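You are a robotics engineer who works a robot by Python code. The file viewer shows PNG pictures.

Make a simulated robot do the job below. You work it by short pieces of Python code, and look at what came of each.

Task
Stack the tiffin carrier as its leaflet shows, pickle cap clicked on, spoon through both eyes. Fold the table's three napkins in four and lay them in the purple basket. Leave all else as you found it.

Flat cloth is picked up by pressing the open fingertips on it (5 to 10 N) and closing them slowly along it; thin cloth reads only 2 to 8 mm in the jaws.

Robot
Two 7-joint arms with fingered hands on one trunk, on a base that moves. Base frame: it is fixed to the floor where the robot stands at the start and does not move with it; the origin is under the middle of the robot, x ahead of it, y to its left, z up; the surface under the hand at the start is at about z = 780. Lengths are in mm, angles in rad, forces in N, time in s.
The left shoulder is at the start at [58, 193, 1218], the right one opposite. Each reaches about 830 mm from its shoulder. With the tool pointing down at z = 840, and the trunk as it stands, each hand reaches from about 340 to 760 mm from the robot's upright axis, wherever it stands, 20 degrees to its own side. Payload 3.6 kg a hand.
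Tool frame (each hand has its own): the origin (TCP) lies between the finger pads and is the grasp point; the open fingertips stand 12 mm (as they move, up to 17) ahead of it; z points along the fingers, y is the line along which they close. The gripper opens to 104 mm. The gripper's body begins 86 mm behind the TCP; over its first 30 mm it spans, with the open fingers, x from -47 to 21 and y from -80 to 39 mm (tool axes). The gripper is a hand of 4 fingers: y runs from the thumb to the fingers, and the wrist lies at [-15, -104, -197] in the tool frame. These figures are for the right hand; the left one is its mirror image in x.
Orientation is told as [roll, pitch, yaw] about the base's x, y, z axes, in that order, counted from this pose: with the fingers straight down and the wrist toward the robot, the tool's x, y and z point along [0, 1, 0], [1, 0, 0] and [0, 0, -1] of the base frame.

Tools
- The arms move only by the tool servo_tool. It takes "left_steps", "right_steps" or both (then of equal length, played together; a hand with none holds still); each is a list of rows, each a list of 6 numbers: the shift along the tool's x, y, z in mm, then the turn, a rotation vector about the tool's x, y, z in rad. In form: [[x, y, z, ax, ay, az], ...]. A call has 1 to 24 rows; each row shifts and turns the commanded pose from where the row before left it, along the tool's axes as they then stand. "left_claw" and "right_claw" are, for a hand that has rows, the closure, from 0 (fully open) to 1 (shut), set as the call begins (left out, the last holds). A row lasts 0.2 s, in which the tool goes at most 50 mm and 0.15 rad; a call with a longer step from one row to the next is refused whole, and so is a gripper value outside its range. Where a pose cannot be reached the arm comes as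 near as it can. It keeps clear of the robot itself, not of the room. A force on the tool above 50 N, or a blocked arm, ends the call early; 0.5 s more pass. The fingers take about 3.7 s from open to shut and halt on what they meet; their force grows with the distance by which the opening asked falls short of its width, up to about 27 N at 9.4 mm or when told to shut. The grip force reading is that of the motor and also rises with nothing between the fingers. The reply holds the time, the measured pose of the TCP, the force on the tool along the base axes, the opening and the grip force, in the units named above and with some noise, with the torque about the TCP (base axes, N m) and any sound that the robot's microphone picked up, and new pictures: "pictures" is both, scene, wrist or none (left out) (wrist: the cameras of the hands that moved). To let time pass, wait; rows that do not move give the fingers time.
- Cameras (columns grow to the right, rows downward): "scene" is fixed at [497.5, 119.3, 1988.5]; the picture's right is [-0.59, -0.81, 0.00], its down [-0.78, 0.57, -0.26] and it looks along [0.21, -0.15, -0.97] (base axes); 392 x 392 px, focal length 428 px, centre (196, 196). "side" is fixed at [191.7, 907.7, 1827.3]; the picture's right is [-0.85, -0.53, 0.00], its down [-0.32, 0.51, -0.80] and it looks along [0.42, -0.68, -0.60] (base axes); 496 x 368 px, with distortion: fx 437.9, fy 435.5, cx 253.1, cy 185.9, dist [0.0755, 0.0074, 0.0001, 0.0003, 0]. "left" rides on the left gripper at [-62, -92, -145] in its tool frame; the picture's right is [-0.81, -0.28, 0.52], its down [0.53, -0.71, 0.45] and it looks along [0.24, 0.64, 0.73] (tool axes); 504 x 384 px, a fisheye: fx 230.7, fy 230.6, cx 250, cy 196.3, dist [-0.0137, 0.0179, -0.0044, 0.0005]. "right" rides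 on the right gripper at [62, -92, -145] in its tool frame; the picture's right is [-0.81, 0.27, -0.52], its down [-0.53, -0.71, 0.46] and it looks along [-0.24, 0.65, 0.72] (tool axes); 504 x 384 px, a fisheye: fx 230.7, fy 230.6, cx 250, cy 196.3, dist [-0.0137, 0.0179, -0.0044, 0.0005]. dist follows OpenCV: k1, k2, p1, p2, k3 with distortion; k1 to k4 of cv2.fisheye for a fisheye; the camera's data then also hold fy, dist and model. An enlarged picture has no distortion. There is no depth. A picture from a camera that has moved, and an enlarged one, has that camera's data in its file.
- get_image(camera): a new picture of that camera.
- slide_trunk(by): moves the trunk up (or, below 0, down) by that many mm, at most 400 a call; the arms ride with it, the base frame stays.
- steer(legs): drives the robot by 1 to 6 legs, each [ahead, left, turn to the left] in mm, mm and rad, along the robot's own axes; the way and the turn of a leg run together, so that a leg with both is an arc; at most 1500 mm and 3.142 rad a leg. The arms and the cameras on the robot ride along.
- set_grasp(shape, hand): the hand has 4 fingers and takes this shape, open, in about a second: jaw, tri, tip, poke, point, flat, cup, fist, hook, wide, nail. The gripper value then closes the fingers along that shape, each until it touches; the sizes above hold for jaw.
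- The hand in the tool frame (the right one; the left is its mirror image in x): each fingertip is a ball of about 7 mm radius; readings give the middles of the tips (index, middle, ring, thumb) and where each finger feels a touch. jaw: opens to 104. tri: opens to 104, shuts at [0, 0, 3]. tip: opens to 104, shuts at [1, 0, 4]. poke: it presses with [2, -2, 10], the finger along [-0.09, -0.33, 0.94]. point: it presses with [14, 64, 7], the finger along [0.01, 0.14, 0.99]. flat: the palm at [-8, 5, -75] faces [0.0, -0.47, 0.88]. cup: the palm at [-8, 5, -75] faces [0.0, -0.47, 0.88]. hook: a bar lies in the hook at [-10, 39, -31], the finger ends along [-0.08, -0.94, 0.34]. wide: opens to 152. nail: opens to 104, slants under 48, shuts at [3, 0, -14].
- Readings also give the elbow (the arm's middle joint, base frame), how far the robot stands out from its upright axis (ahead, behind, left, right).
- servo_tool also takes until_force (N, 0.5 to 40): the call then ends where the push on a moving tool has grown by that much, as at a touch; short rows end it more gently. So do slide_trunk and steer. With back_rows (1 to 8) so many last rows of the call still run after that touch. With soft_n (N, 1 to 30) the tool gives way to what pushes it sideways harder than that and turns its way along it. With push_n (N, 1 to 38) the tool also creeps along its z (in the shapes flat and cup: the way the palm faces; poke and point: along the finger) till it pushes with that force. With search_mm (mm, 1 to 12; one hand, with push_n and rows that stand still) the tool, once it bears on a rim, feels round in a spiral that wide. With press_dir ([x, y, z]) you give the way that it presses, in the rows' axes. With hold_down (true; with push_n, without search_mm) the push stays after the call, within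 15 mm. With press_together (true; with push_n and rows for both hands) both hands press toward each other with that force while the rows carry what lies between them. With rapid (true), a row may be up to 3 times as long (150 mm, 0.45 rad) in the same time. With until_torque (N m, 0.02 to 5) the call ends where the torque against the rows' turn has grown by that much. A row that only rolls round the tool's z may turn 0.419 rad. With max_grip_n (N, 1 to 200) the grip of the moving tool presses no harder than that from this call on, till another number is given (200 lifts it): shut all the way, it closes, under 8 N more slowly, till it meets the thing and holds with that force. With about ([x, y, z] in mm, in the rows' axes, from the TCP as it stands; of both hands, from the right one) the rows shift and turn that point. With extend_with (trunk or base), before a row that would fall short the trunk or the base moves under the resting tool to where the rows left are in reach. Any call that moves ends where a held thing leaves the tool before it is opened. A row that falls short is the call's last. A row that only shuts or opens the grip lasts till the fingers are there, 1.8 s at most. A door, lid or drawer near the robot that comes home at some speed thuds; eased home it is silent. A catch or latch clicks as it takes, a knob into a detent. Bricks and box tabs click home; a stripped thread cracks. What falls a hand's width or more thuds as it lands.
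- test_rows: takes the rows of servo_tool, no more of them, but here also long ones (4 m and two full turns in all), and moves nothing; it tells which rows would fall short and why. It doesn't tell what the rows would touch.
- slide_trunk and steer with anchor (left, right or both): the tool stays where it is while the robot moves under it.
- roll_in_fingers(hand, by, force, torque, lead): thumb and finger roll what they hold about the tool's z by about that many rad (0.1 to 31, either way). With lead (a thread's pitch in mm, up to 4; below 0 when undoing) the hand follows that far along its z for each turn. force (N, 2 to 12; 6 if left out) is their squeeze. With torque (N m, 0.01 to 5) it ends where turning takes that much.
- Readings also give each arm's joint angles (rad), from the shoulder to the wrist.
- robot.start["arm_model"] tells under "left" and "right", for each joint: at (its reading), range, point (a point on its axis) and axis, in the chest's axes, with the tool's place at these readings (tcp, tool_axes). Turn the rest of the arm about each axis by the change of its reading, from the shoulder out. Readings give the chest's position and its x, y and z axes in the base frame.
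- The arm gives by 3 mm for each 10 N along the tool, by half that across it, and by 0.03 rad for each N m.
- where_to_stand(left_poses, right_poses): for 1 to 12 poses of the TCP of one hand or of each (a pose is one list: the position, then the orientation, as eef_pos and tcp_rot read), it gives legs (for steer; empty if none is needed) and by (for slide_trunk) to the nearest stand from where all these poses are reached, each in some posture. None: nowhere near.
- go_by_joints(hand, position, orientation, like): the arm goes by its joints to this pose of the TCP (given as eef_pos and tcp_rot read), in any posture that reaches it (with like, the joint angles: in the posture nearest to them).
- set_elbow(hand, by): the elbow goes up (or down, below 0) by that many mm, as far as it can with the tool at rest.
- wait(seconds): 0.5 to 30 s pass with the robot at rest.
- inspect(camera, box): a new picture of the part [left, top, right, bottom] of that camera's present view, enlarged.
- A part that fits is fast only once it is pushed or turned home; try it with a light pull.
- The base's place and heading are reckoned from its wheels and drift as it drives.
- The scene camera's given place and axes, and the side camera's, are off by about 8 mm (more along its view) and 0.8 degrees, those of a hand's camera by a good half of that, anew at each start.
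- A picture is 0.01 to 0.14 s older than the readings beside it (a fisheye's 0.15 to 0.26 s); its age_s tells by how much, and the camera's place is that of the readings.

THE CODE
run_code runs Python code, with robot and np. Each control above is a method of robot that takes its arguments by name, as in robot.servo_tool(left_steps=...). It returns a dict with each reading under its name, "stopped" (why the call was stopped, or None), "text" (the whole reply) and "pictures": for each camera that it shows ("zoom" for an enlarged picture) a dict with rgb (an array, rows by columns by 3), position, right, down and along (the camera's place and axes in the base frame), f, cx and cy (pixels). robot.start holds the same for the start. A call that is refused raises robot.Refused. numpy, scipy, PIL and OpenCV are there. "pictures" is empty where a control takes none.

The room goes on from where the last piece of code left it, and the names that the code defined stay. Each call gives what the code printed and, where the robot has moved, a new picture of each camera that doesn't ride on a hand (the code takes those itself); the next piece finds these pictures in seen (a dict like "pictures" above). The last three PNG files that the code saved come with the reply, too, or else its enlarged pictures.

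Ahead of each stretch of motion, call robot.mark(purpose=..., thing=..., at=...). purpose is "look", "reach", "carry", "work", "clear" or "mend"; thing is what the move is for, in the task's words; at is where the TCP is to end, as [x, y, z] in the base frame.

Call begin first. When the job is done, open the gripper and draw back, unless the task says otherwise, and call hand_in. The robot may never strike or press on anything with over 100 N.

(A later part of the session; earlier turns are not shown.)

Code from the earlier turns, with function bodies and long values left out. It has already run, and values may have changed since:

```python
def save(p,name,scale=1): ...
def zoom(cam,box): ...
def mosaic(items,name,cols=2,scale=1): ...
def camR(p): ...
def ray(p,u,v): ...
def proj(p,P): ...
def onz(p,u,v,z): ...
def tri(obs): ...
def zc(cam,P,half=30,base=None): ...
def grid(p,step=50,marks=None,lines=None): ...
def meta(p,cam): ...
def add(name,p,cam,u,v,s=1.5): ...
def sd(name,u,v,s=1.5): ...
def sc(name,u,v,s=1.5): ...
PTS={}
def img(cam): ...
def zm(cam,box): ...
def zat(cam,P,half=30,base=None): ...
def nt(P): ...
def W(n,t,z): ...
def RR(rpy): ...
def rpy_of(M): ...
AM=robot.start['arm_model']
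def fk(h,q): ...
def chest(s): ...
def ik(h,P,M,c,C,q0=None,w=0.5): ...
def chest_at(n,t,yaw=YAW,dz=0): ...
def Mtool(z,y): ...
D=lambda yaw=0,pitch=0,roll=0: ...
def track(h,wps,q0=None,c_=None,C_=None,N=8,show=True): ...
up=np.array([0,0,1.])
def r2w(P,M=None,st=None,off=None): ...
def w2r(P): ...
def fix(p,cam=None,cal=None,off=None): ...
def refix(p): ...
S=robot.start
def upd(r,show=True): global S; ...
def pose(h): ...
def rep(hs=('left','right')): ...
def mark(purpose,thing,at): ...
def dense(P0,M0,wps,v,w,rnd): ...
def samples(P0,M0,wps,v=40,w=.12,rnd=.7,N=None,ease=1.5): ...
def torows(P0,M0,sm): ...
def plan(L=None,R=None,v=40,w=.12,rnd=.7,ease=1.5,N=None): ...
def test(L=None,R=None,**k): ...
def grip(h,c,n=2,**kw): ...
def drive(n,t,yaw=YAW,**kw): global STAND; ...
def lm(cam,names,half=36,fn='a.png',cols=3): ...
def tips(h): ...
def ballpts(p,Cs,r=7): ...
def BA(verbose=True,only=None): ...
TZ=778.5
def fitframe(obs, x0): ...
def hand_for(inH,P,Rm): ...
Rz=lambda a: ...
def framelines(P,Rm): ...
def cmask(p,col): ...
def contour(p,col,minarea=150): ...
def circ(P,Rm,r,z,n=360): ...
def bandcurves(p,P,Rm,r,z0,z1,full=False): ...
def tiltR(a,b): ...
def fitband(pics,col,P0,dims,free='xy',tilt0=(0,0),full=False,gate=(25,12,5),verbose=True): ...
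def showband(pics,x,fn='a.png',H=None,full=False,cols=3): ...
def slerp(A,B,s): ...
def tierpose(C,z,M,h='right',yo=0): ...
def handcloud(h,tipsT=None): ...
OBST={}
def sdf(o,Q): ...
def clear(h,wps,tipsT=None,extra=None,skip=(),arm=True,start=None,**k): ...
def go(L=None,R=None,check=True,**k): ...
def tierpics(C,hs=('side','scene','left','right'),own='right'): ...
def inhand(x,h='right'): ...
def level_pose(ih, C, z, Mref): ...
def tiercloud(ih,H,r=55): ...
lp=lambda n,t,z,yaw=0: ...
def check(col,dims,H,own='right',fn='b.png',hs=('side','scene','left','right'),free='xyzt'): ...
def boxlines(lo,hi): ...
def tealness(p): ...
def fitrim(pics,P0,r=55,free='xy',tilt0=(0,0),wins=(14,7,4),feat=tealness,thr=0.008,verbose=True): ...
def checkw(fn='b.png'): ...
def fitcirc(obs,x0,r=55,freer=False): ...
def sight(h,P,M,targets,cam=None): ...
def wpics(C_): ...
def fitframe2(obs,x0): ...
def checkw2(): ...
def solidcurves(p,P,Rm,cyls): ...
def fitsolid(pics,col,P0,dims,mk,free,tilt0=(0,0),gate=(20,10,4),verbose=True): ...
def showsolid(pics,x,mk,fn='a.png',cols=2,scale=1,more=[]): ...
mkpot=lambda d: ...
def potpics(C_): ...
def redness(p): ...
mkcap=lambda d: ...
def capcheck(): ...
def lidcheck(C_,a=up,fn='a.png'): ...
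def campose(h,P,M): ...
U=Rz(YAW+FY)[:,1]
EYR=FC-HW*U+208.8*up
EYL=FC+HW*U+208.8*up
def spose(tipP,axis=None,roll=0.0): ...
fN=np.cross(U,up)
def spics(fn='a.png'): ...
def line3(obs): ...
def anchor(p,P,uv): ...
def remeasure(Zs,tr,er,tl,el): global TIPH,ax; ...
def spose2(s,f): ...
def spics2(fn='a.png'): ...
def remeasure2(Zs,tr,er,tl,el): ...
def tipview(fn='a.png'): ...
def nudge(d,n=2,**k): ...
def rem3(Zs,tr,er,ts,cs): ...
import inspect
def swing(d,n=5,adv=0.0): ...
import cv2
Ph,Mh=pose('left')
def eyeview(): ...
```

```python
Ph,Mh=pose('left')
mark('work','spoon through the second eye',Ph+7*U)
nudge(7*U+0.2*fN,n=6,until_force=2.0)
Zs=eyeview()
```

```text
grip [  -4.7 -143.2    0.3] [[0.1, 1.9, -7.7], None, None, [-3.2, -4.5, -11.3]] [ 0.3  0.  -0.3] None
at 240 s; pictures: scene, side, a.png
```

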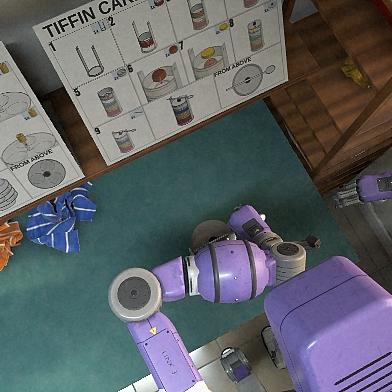

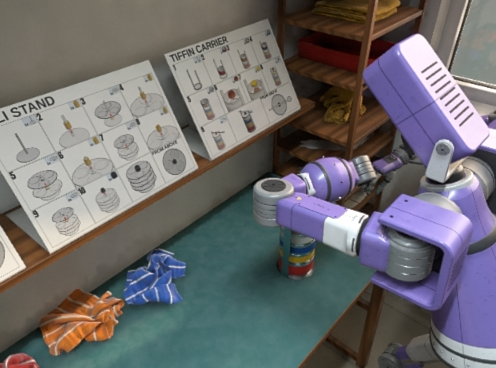

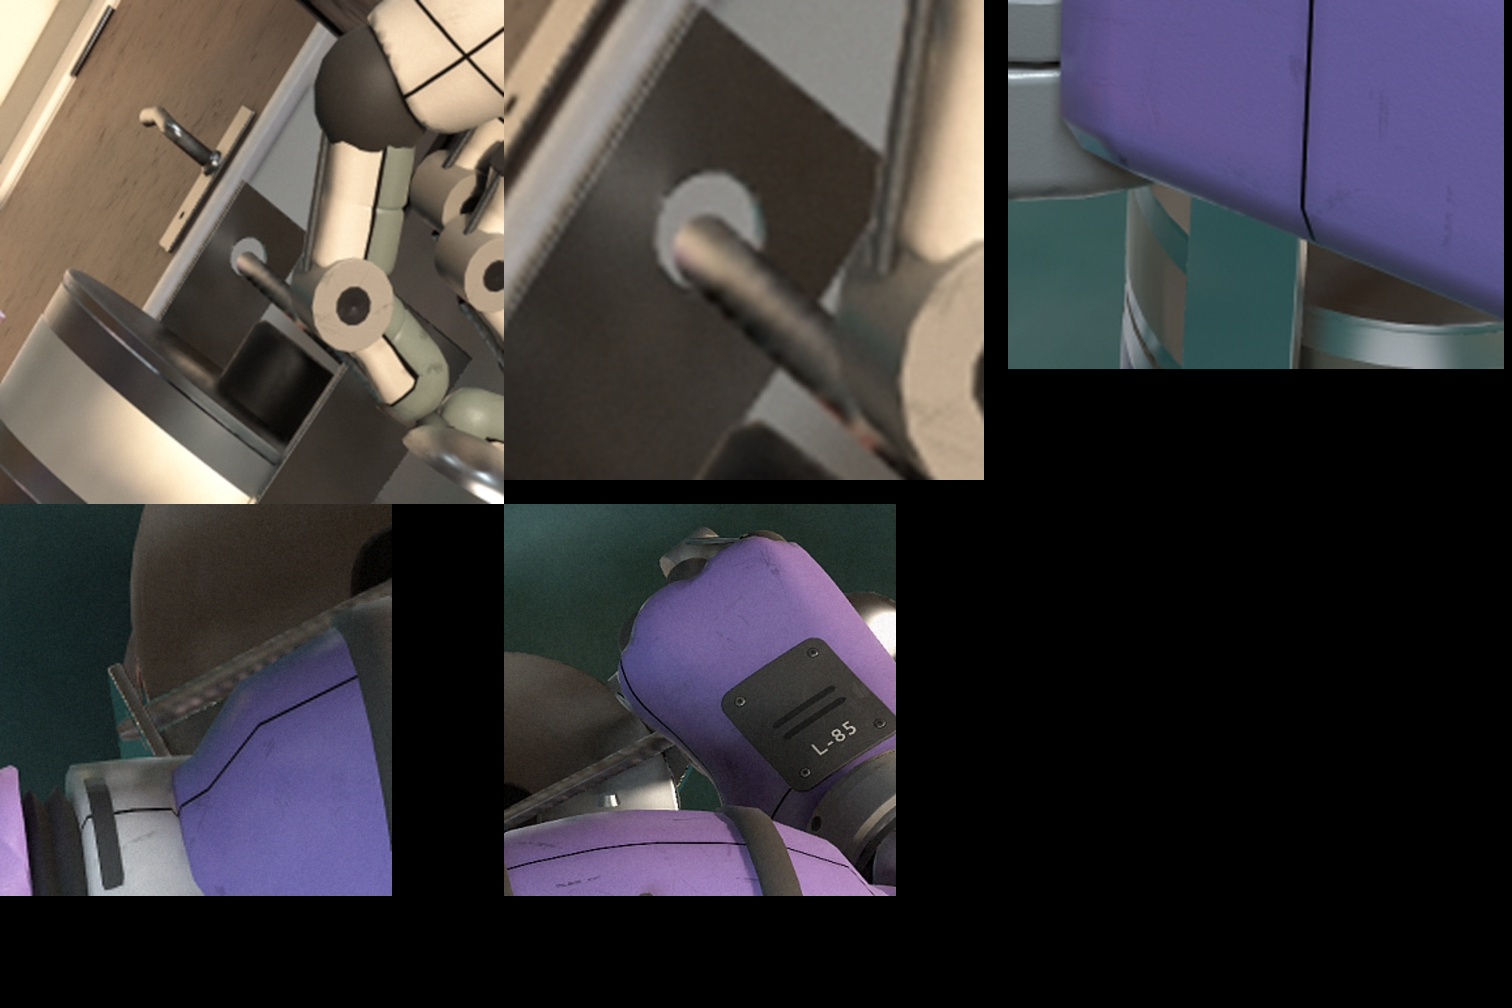

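```python
Ph,Mh=pose('left'); print(nt(Ph))
mark('work','spoon through both eyes',Ph+10*U)
nudge(10*U+2.0*fN-0.8*up,n=5,until_force=2.0)
Ph,Mh=pose('left'); print(nt(Ph)); print([nt(x) for x in tips('left')])
z=zat('right',EYR-10*U,40); z2=zat('scene',(EYL+EYR)/2-10*U,55); z3=zat('left',EYR-20*U,80)
mosaic([z['rgb'],z2['rgb'],z3['rgb']],'a.png',3,1.0)
```

```text
[589.2  13.7 978.5]
grip [  -2.7 -134.2   -0.3] [[-0.3, -1.1, -9.2], None, None, [-2.9, -5.1, -11.2]] [-0.1  0.1  0.3] stopped in row 6 (left hand): the force on the tool changed by as much as was asked; the commanded pose now lies on the row's line, as far along as the tool got
[590.7  22.7 977.9]
[array([595.8,  19.1, 992.3]), array([ 580.6,   29.9, 1034.3]), array([ 576. ,   45.5, 1041. ]), array([578.9,  18.1, 991.7])]
at 242 s; pictures: scene, side, a.png
```

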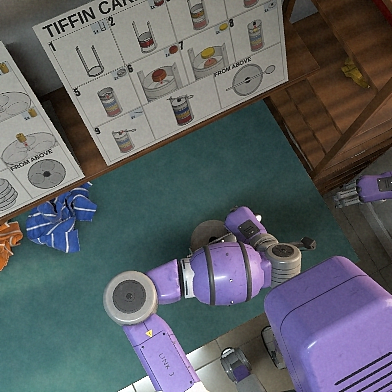

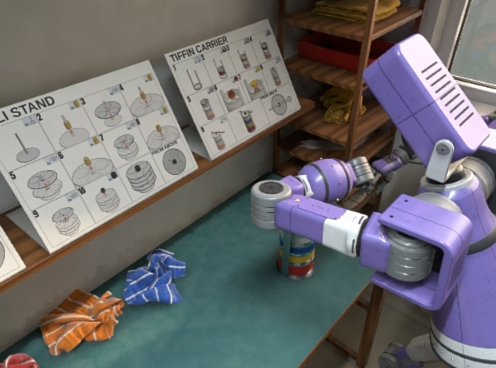

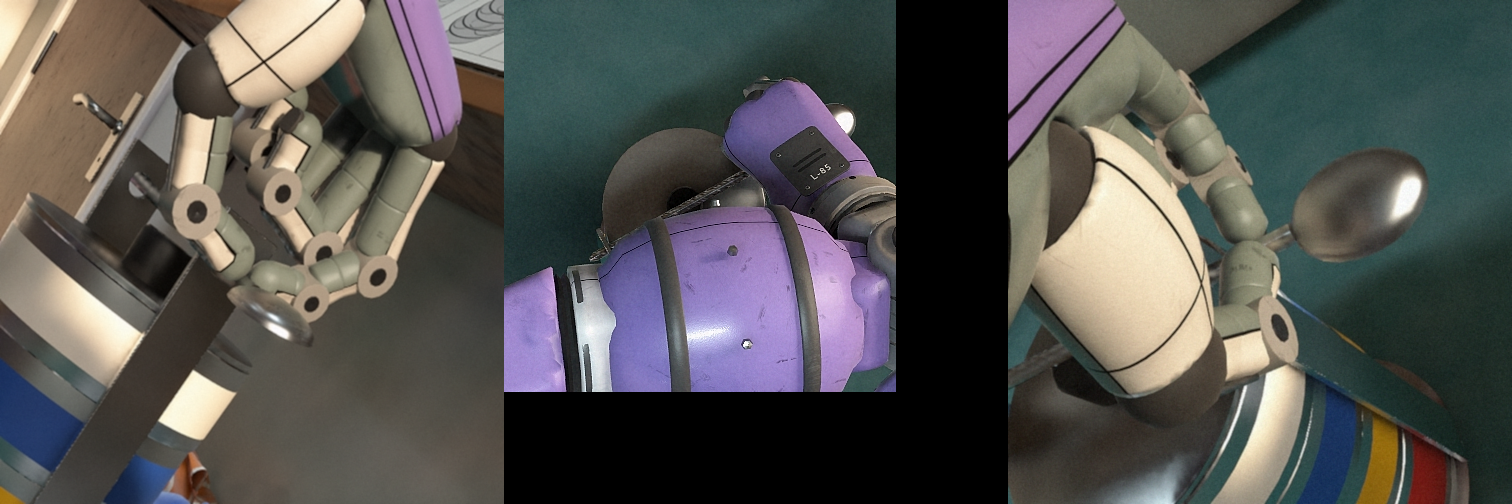

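```python
a=anchor(z3,EYR,None) if False else z3
B,e=tri([(z,311,338),(z3,1424-1008,180)]); f=lambda P: np.array([(P-EYL)@fN,(P-EYL)@U,P[2]-EYL[2]])
print(f(B),e)
zb=np.array([onz(z3,u-1008,v,EYL[2]) for u,v in [(1424,178),(1292,232),(1345,160),(1375,255)]]); print([f(p) for p in zb])
print(f(pose('left')[0]))
```

```text
[  -4.2 -187.9   -3.3] [4.1, 4.1]
[array([ -10.7, -187.1,    0. ]), array([  -5. , -148.3,    0. ]), array([   8.1, -169.6,    0. ]), array([ -24.1, -168.2,    0. ])]
[   0.2 -132.4   -9.4]
at 242 s; pictures: none, as the robot has not moved
```

```python
Ph,Mh=pose('left')
tipc=(tips('left')[0]+tips('left')[3])/2; off=tipc-Ph; print(f(tipc),off)
mark('clear','spoon',Ph+28*up)
grip('left',0.86,n=2)
print([f(x) for x in tips('left')])
go(L=[(Ph+30*up-3*U,Mh)],v=14,show=False)
z2=zat('right',EYR-25*U,40); z3=zat('left',EYR-35*U,70); z4=zat('scene',(EYL+EYR)/2-20*U,60)
mosaic([z2['rgb'],z3['rgb'],z4['rgb']],'a.png',3,1.0); rep(['left'])
```

```text
[  -3.4 -136.3    4.7] [-3.9 -3.6 14.1]
left nt [590.6  22.6 978. ] rpy [0.021, -0.117, 0.111] F [-0.4 -0.4  0.9] T [-0.01, -0.06, 0.0] open 15.2 g 0.0 q [1.91, 0.21, -1.68, 2.13, 0.75, -1.85, 1.95] el [ 538.4  298.8 1185. ]
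t 243.6 stopped: None [('left_mean force', [-0.19, 0.03, 0.15]), ('left_touch', [None, [12.8, 13.4, -24.5], None, None]), ('right_mean force', [0.14, 0.0, 0.49]), ("left joints allow a turn about the tool's z of", [4.712, -1.047])]
[[-2.4, 15.3, -14.0], [7.5, -4.4, -48.6], [25.1, -7.4, -56.4], [-2.0, -15.4, -14.9]]
[array([  13.8, -134.5,    6.3]), array([ -10.3, -126.6,   38.6]), array([ -15.1, -109.3,   46.3]), array([ -16.8, -135.7,    3.6])]
left nt [ 591.    19.2 1007.6] rpy [0.021, -0.115, 0.111] F [-0.1 -0.1 -0.2] T [0.0, -0.04, 0.0] open 15.5 g 0.1 q [2.04, 0.2, -1.68, 2.13, 0.88, -1.82, 1.98] el [ 540.1  294.  1223.9]
t 244.9 stopped: None [("left joints allow a turn about the tool's z of", [4.538, -1.222])]
at 245 s; pictures: scene, side, a.png
```

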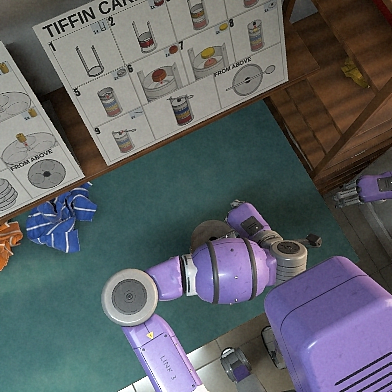

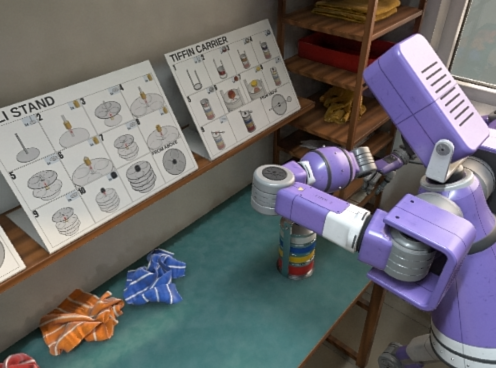

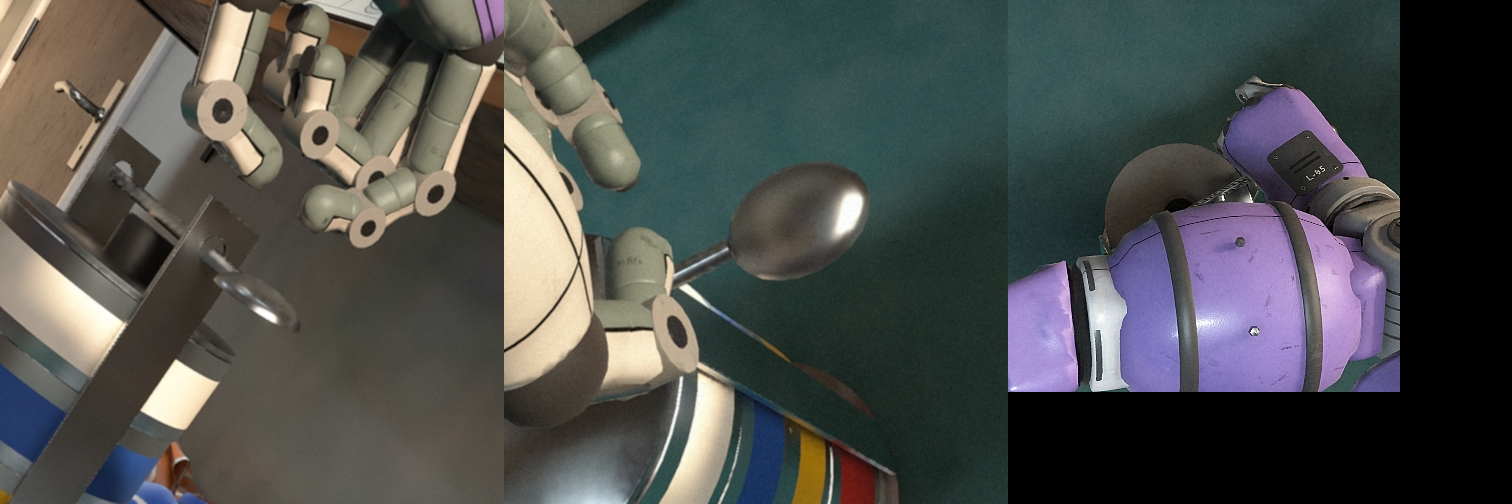

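```python
B,e=tri([(z2,297,327),(z3,866-504,192)]); print(f(B),e)
Ph,Mh=pose('left')
off=np.array(Mh@np.array([-2.5,0,-14.0]))
T1=EYL-3*fN-203*U-2.5*up-off
mark('reach','spoon bowl end',T1)
go(L=[(T1+31*up+6*U,Mh),(T1,Mh)],lc=1.0,v=22,rnd=.4,show=True)
print([f(x) for x in tips('left')])
z2=zat('right',EYR-55*U,40); z3=zat('left',EYR-55*U,70)
mosaic([z2['rgb'],z3['rgb']],'a.png',3,1.0)
```

```text
[  -3.2 -189.4   -2. ] [3.2, 3.2]
left nt [593.2 -44.7 970.9] rpy [0.021, -0.115, 0.111] F [-0.3  0.1 -0.1] T [-0.03, -0.04, 0.0] open 0.0 g 2.9 q [1.96, -0.01, -1.74, 1.9, 0.82, -1.78, 2.0] el [ 539.8  229.2 1201. ]
t 246.5 stopped: None [("left joints allow a turn about the tool's z of", [4.538, -1.222])]
[array([   1.7, -204.3,   -3.2]), array([ -11.2, -192.5,   32.4]), array([ -16.2, -177.3,   40.3]), array([ -10.4, -203. ,   -2.6])]
at 246 s; pictures: scene, side, a.png
```

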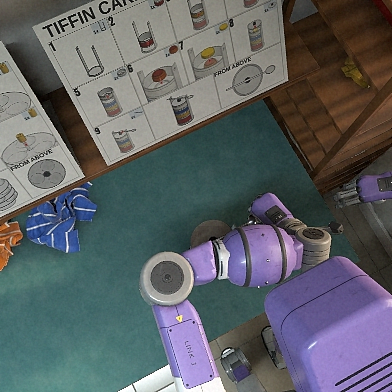

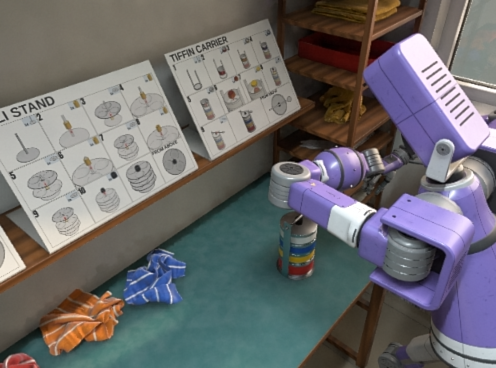

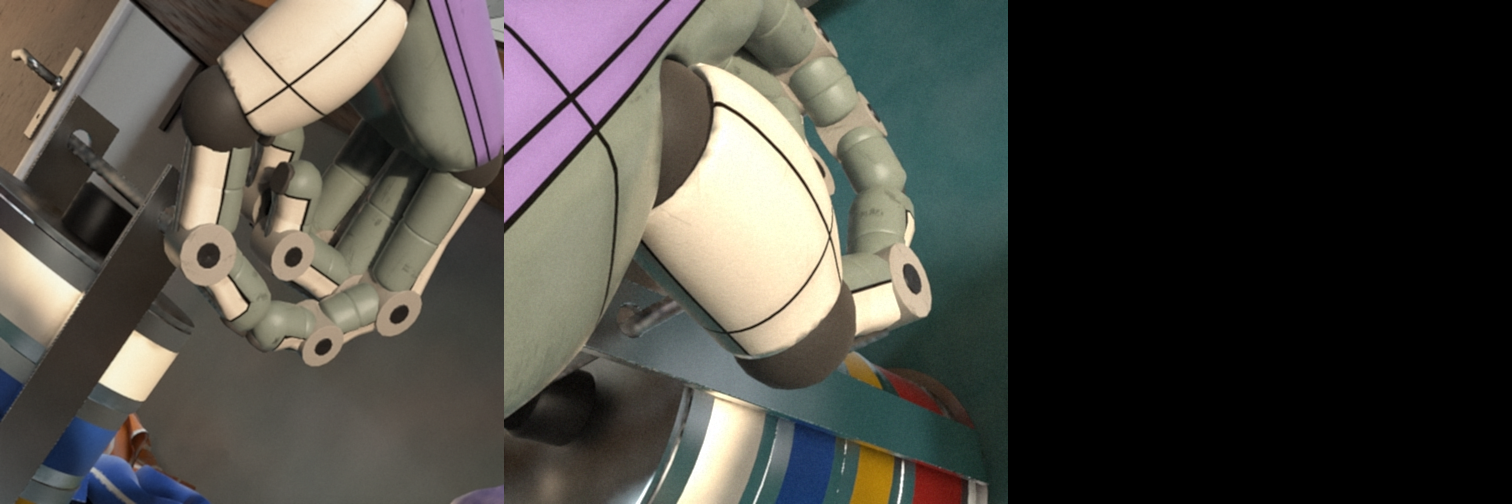

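```python
Ph,Mh=pose('left')
mark('work','spoon',Ph+22*U)
nudge(22*U+1.0*fN,n=6,until_force=2.5)
print([f(x) for x in tips('left')])
z1=zat('side',EYL,25); z4=zat('scene',(EYL+EYR)/2,55)
mosaic([z1['rgb'],z4['rgb']],'a.png',3,1.0)
```

```text
grip [  -3.7 -179.3   -7.3] None [-0.1  0.1 -0.1] None
[array([   2. , -182.4,   -2. ]), array([ -11.2, -170.3,   35.5]), array([ -14.4, -154.2,   43.1]), array([  -9.9, -180.2,   -3.2])]
at 248 s; pictures: scene, side, a.png
```

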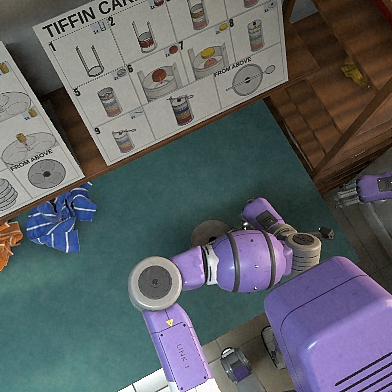

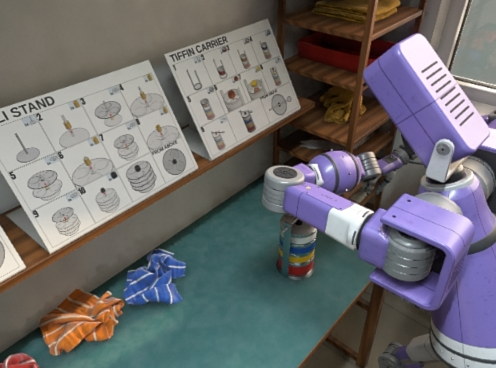

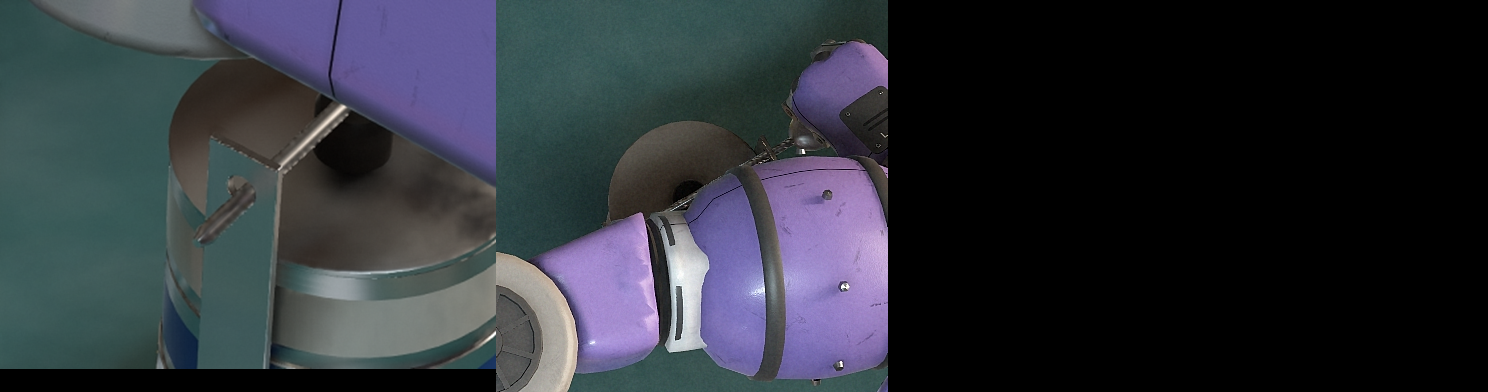

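```python
a1=zat('scene',W(880,430,790),32); a2=zm('scene',[0,195,65,280]) ; b1=zat('side',W(880,430,790),42); b2=zat('side',W(900,640,790),50); b3=zm('side',[0,310,80,368])
mosaic([a1['rgb'],a2['rgb'],b1['rgb'],b2['rgb'],b3['rgb']],'a.png',3,1.0)
```

```text
at 248 s; pictures: a.png
```

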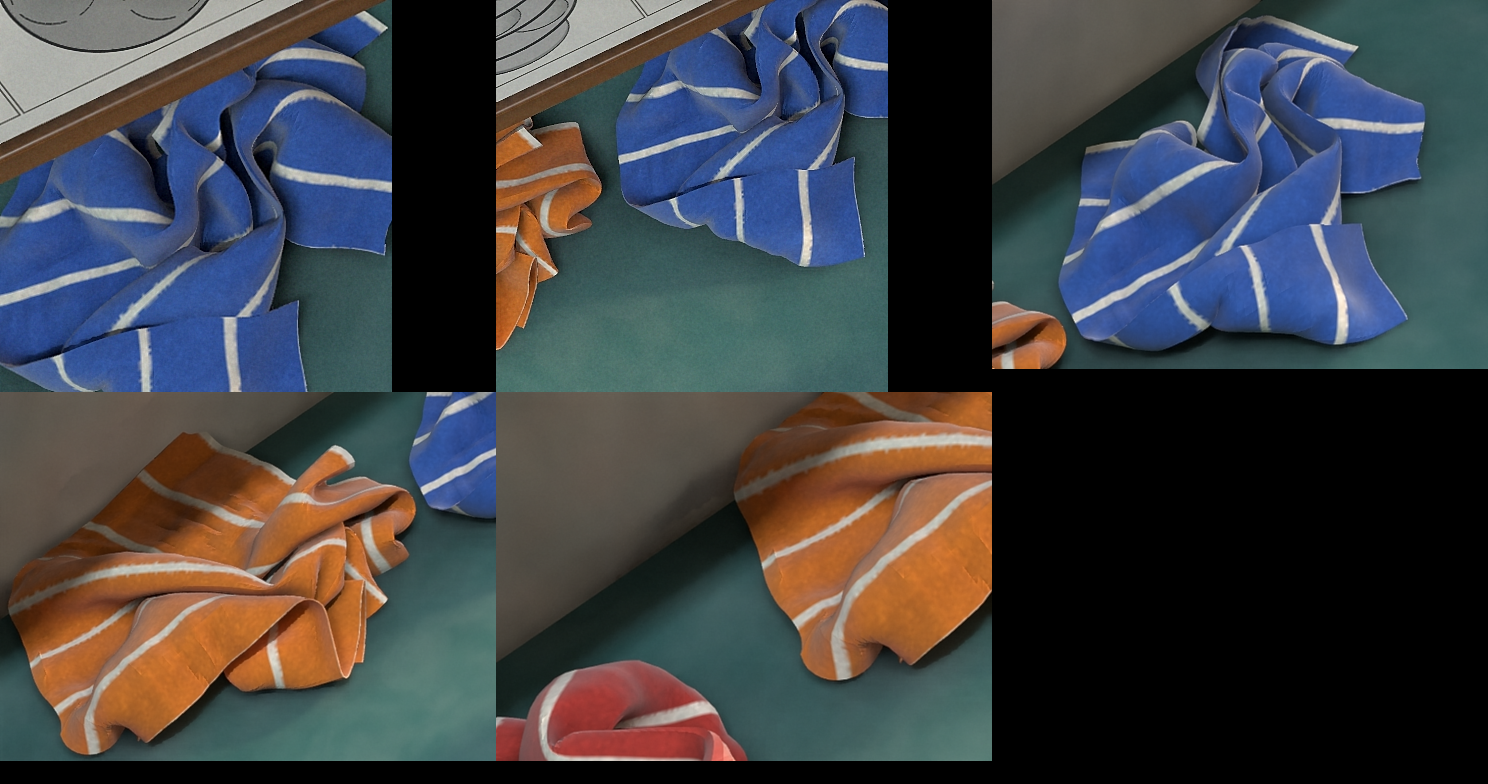

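```python
sc=img('scene'); sd=img('side')
for p,nm in ((sc,'scene'),(sd,'side')):
    H,Wd=p['rgb'].shape[:2]
    print(nm,nt(p['position']),[nt(onz(p,u,v,TZ))[:2].round() for u,v in [(0,0),(0,H/2),(0,H*.75),(0,H),(Wd*.25,H),(Wd/2,H),(Wd,H)]])
print(S['stands out'], S['robot x, y, heading'], [k for k in S if k not in('text','pictures')])
print(chest(S))
print(OBST)
```

```text
scene [ 473.7  193.2 1984.9] [array([1640.,  336.]), array([1010.,  572.]), array([747., 670.]), array([511., 758.]), array([395., 529.]), array([280., 301.]), array([  49., -154.])]
side [  49.8  927.2 1832.2] [array([4346., -735.]), array([1728.,  505.]), array([1251.,  723.]), array([946., 859.]), array([708., 664.]), array([468., 460.]), array([ 3., 41.])]
[470.0, 260.0, 260.0, 600.0] [179.6, 47.4, -0.157] ['stopped', 'clock', 'left_eef_pos', 'left_tcp_rot', 'left_wrist_force', 'left_wrist_torque', 'left_opening', 'left_grasp_force', 'left_shape', 'left_fingertips', 'left_joint angles', 'left_elbow', 'right_eef_pos', 'right_tcp_rot', 'right_wrist_force', 'right_wrist_torque', 'right_opening', 'right_grasp_force', 'right_shape', 'right_fingertips', 'right_joint angles', 'right_elbow', "left joints allow a turn about the tool's z of", 'trunk travel left (down, up)', 'robot x, y, heading', 'stands out', 'chest position', 'chest axes']
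(array([ 217.6,   39.1, 1221.9]), array([[ 0.9,  0.2,  0.4],
       [-0.1,  1. , -0.1],
       [-0.4,  0. ,  0.9]]))
{'shelf': ('box', [795, -265, 1138], [1000, 2000, 1500]), 'wall': ('box', [992, -2000, 0], [1100, 3000, 2500]), 'rack': ('box', [632, -900, 0], [1000, -280, 2000]), 'table': ('box', [378, -261, 700], [992, 1400, 778.5]), 'upL': ('box', [571, 153, 778.5], [594, 157, 1002]), 'upR': ('box', [578, 35, 778.5], [601, 39, 1002]), 'stack': ('cyl', array([593.9,   7.3, 778.5]), 56, 778.5, 962), 'knob': ('cyl', array([593.9,   7.3, 778.5]), 13, 778.5, 980)}
at 248 s; pictures: none, as the robot has not moved
```

```python
OBST['spoon']=('box',[570,-22,978],[610,186,992])
Ph,Mh=pose('left'); Pr,Mr=pose('right')
Lw=[(Ph-22*U+8*up,Mh),(Ph-15*U+85*up,Mh),(W(610,120,1075),D(-0.05,-0.15)),(W(610,300,1060),D(-0.1,-0.15))]
Rw=[(Pr+60*up,Mr),(W(570,-230,1040),D(0.7,-0.3)),(W(610,-160,1070),D(0.15,-0.15))]
clear('left',Lw); clear('right',Rw)
print(test(Lw,Rw))
```

```text
left 13 rows; clearances {'spoon': (6, 0, 24), 'upR': (37, 0, 17)} max q4 2.46 ikerr 0.0
right 13 rows; clearances {'rack': (39, 7, 32)} max q4 2.42 ikerr 0.0
13 rows every row is in reach
left fingertips at the last pose, as now bent (base frame): [[653.0, 199.0, 1074.0], [643.0, 216.0, 1112.0], [644.0, 232.0, 1118.0], [642.0, 205.0, 1074.0]]
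right fingertips at the last pose, as now bent (base frame): [[605.0, -241.0, 1070.0], [605.0, -258.0, 1071.0], [564.0, -275.0, 1123.0], [553.0, -250.0, 1063.0]]
None
at 248 s; pictures: scene, side
```

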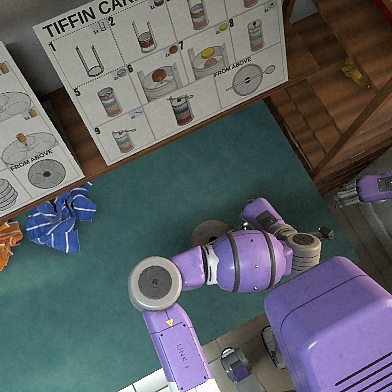

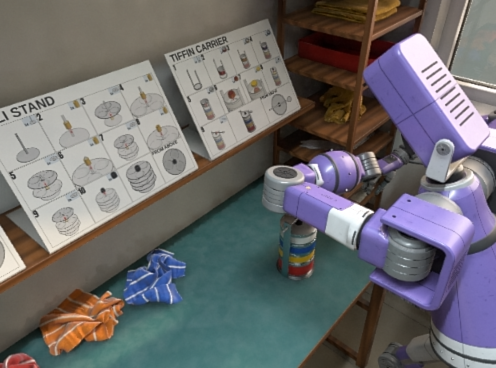

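```python
mark('clear','tiffin carrier',Lw[-1][0])
go(Lw,Rw,v=40)
for h in ('left','right'): print(h,np.round(AM[h]['at'],2).tolist(),np.round(AM[h]['range'],2).tolist())
z1=zat('side',W(586,96,900),45); z4=zat('scene',W(586,86,960),50); z5=zat('right',W(586,86,930),110)
mosaic([z1['rgb'],z4['rgb'],z5['rgb']],'a.png',3,1.0)
print(S['stands out'])
```

```text
left nt [ 611.3  299.9 1060.2] rpy [-0.005, -0.152, -0.102] F [-0.2  0.5  0.1] T [-0.07, 0.0, -0.05] open 0.0 g 2.9 q [2.19, 1.38, -1.67, 2.43, 0.99, -1.16, 1.08] el [ 315.2  564.4 1226. ]
right nt [ 609.8 -159.4 1070.3] rpy [0.002, -0.154, 0.149] F [0.1 0.1 0.5] T [-0.03, 0.05, -0.01] open 36.5 g 0.0 q [1.9, 1.39, -1.32, 2.42, 1.04, -1.2, 0.98] el [ 309.8 -423.5 1212. ]
t 251.3 stopped: None [("left joints allow a turn about the tool's z of", [4.014, -1.92]), ("right joints allow a turn about the tool's z of", [1.92, -3.84])]
left [1.42, 0.83, -0.82, 2.42, 0.87, -1.87, 1.18] [[-1.15, 2.97], [-0.4, 2.57], [-2.57, 2.57], [0.03, 2.51], [-2.86, 2.86], [-2.01, 2.01], [-3.0, 3.0]]
right [0.6, 0.2, -0.27, 2.49, 0.05, -2.0, 0.35] [[-1.15, 2.97], [-0.4, 2.57], [-2.57, 2.57], [0.03, 2.51], [-2.86, 2.86], [-2.01, 2.01], [-3.0, 3.0]]
[500.0, 260.0, 560.0, 560.0]
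at 251 s; pictures: scene, side, a.png
```

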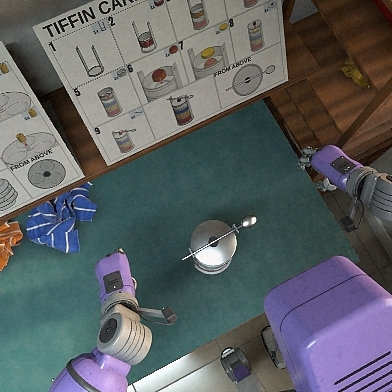

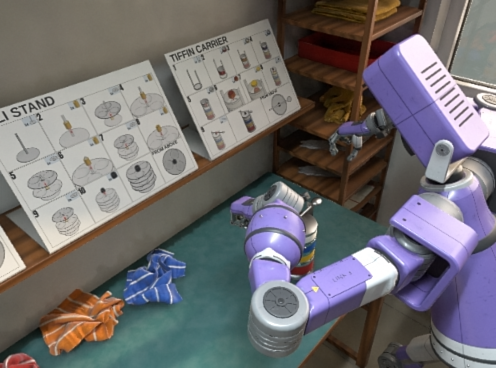

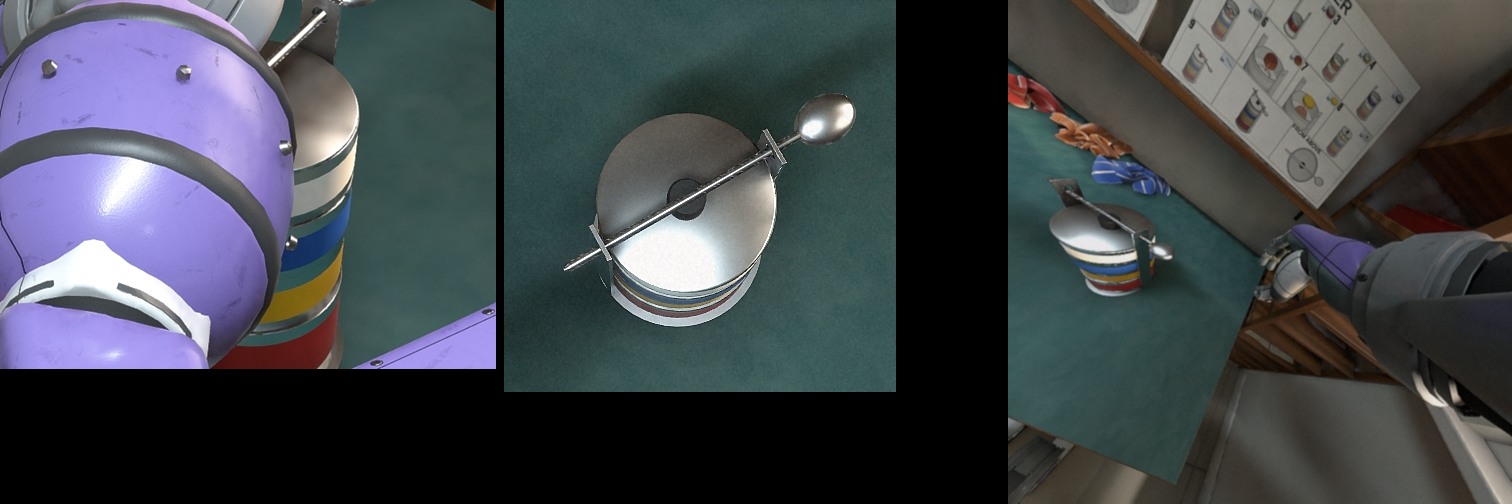

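```python
l=img('left'); r_=img('right')
mosaic([l['rgb'],r_['rgb']],'a.png',2,1.45)
zb=zat('left',W(750,1150,800),60,base=l); zn=zat('left',W(880,640,800),75,base=l)
mosaic([zb['rgb'],zn['rgb']],'b.png',2,1.45)
```

```text
at 251 s; pictures: a.png, b.png
```

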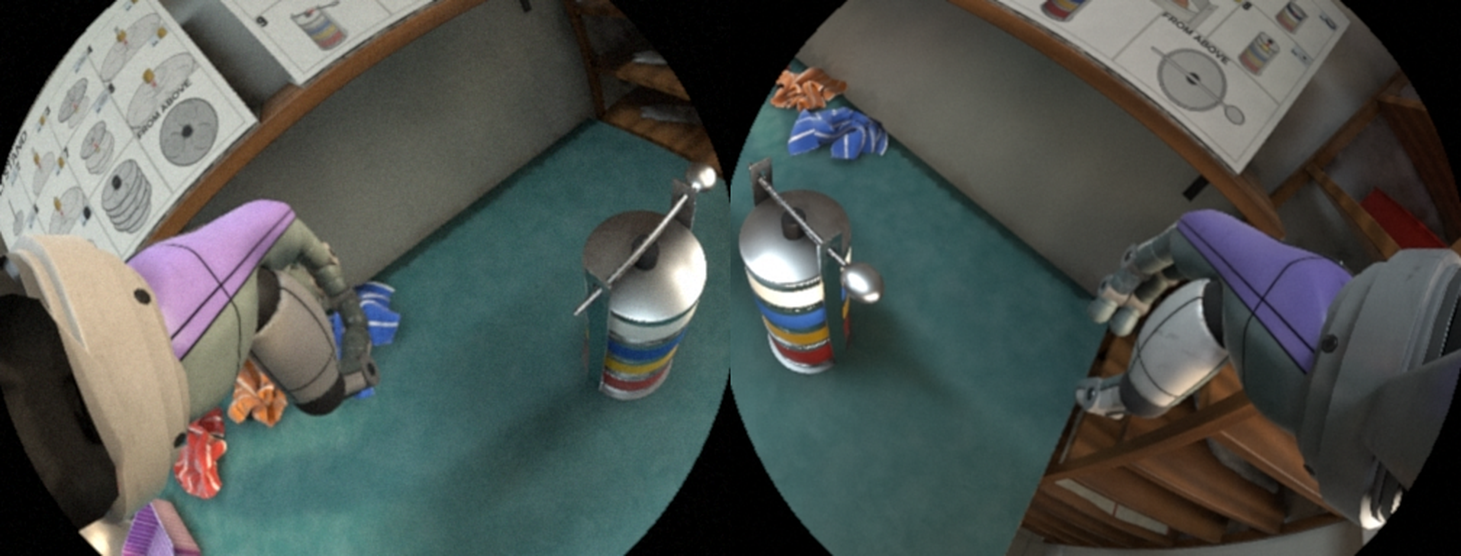

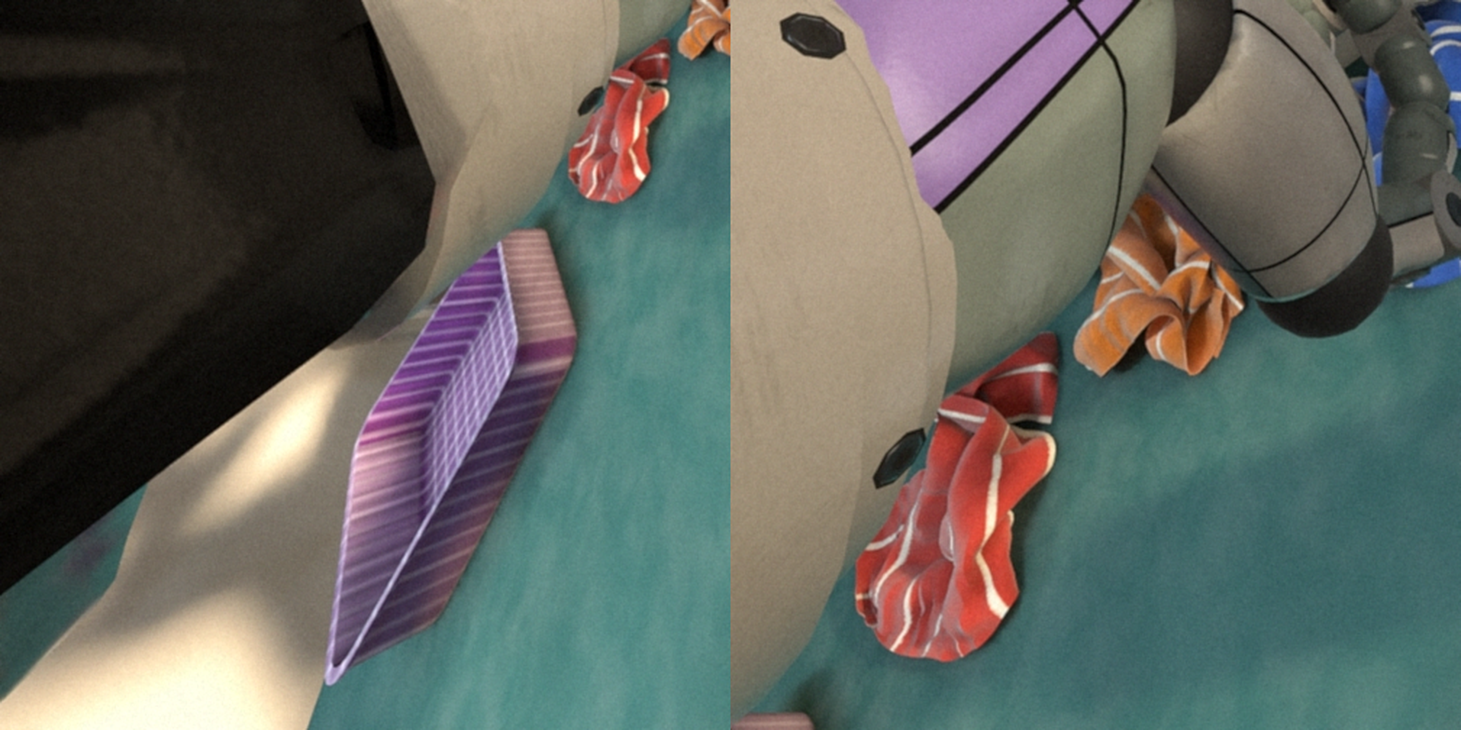

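```python
ZB0=zb
for u,v in [(545,232),(577,335),(572,362),(437,622)]: print(nt(onz(zb,u/1.45,v/1.45,TZ)))
for u,v in [(502,241),(518,345),(331,684),(355,450),(372,410)]: print([nt(onz(zb,u/1.45,v/1.45,z)) for z in (850,880)])
print([nt(onz(zn,(u-731)/1.45,v/1.45,TZ+5)) for u,v in [(940,660),(1055,335),(1053,425),(1195,375),(1100,375)]])
print(nt(tips('right')).round())
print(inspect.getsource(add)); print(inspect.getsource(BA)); print({k:nt(v).round() for k,v in PTS.items()})
```

```text
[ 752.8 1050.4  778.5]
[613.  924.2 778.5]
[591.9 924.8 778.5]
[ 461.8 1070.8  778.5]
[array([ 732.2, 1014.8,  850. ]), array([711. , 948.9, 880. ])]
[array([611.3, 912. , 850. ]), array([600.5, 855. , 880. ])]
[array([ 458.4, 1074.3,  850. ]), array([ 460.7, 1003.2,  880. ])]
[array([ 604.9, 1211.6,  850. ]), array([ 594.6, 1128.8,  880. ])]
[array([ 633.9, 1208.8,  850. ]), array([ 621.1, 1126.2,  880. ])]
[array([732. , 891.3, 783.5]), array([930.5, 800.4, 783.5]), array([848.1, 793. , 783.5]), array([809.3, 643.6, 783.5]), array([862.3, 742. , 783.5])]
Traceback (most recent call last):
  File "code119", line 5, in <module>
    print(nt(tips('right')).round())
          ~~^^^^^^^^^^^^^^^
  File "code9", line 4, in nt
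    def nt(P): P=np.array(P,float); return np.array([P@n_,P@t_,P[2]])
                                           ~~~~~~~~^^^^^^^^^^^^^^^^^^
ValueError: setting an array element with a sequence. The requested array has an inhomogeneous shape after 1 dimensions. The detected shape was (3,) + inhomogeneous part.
at 251 s; pictures: none, as the robot has not moved
```

```python
mark('reach','blue napkin',W(610,270,1070))
drive(170,510)
rep()
l=img('left'); r_=img('right')
mosaic([l['rgb'],r_['rgb']],'a.png',2,1.45)
print({k:nt(v).round() for k,v in PTS.items()})
```

```text
left nt [ 613.   738.6 1060. ] rpy [-0.004, -0.15, -0.111] F [-0.   0.2 -0.1] T [-0.05, -0.01, -0.02] open 0.0 g 3.7 q [2.19, 1.38, -1.67, 2.43, 0.99, -1.16, 1.08] el [ 322.2 1006.5 1226. ]
right nt [ 607.9  279.  1069.9] rpy [0.002, -0.154, 0.142] F [0.1 0.  0.6] T [-0.03, 0.06, -0.01] open 36.5 g 0.0 q [1.9, 1.4, -1.32, 2.42, 1.04, -1.19, 0.97] el [ 306.7   18.  1212. ]
t 255.8 stopped: None []
base [165.  512.7   0.1] [244.9, 483.9, -0.162] [500.0, 260.0, 560.0, 560.0]
left nt [ 613.   738.6 1060. ] rpy [-0.004, -0.15, -0.111] F [-0.   0.2 -0.1] T [-0.05, -0.01, -0.02] open 0.0 g 3.7 q [2.19, 1.38, -1.67, 2.43, 0.99, -1.16, 1.08] el [ 322.2 1006.5 1226. ]
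right nt [ 607.9  279.  1069.9] rpy [0.002, -0.154, 0.142] F [0.1 0.  0.6] T [-0.03, 0.06, -0.01] open 36.5 g 0.0 q [1.9, 1.4, -1.32, 2.42, 1.04, -1.19, 0.97] el [ 306.7   18.  1212. ]
t 255.8 stopped: None []
{'blue': array([ 849., -114.,  820.]), 'cap': array([860., 201., 787.]), 'eyeL': array([866., 126., 986.]), 'eyeR': array([871.,  11., 987.]), 'fring': array([864.,  68., 787.]), 'knob': array([ 677., -148.,  804.]), 'pot': array([ 813., -228.,  796.]), 'red': array([ 543., -114.,  832.]), 'ring': array([485., 263., 794.]), 'spneck': array([669., 198., 782.]), 'sptip': array([763., 332., 783.]), 'tcorner': array([ 989., -260.,  777.]), 'topL': array([ 864.,  127., 1001.]), 'topR': array([ 871.,    9., 1000.]), 'white': array([486., 262., 822.]), 'yel': array([710.,  43., 822.]), 'lfR': array([ 798., -184., 1164.]), 'shB': array([ 795., -264., 1140.]), 'shT': array([ 797., -265., 1156.]), 'eL2': array([584., 154., 987.]), 'eR2': array([585.,  35., 987.]), 'fr2': array([582.,  93., 784.]), 'tL2': array([ 584.,  152., 1001.]), 'tR2': array([ 583.,   34., 1001.])}
at 256 s; pictures: scene, side, a.png
```

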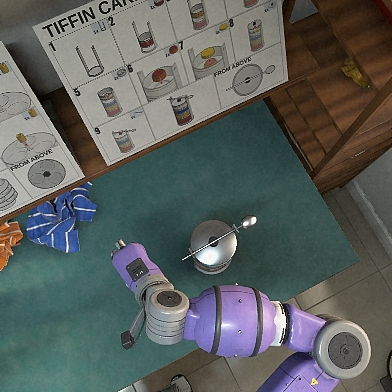

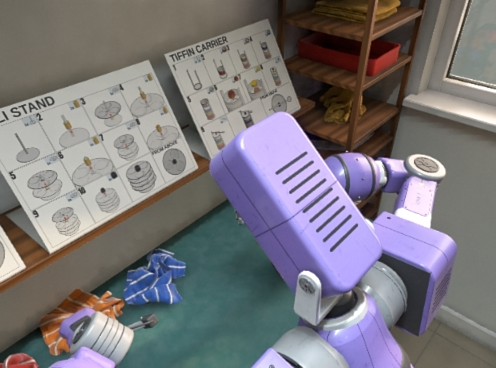

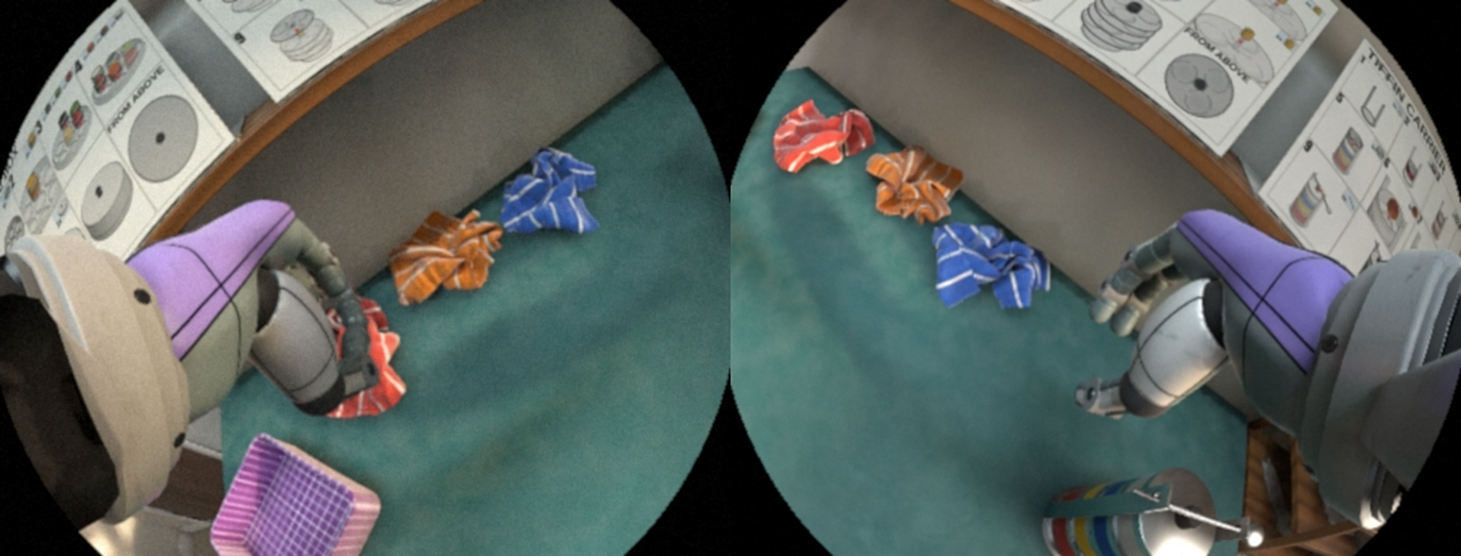

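```python
C0=W(860,430,790)
def four(C,hs=(45,45,45,45),cams=('scene','side','left','right'),fn='a.png',scale=1.4,marks=None):
    Z=[zat(c,C,h) for c,h in zip(cams,hs)]
    ims=[]
    for z in Z:
        im=z['rgb']; 
        if marks is not None:
            im=np.ascontiguousarray(im.copy())
            for P in marks:
                u,v=proj(z,P)[0]; cv2.drawMarker(im,(int(round(u)),int(round(v))),(255,255,0),cv2.MARKER_CROSS,9,1)
        c=np.zeros((504,504,3),np.uint8); c[:im.shape[0],:im.shape[1]]=im; ims.append(c)
    big=np.zeros((504*((len(ims)+1)//2),1008,3),np.uint8)
    for i,c in enumerate(ims): big[(i//2)*504:(i//2+1)*504,(i%2)*504:(i%2+1)*504]=c
    from PIL import Image
    Image.fromarray(cv2.resize(big,None,fx=scale,fy=scale,interpolation=cv2.INTER_CUBIC)).save(fn)
    return Z
def px(i,u,v,scale=1.4): return ((u+.5)/scale-.5-(i%2)*504,(v+.5)/scale-.5-(i//2)*504)
Z=four(C0,(40,42,42,46))
```

```text
at 256 s; pictures: a.png
```

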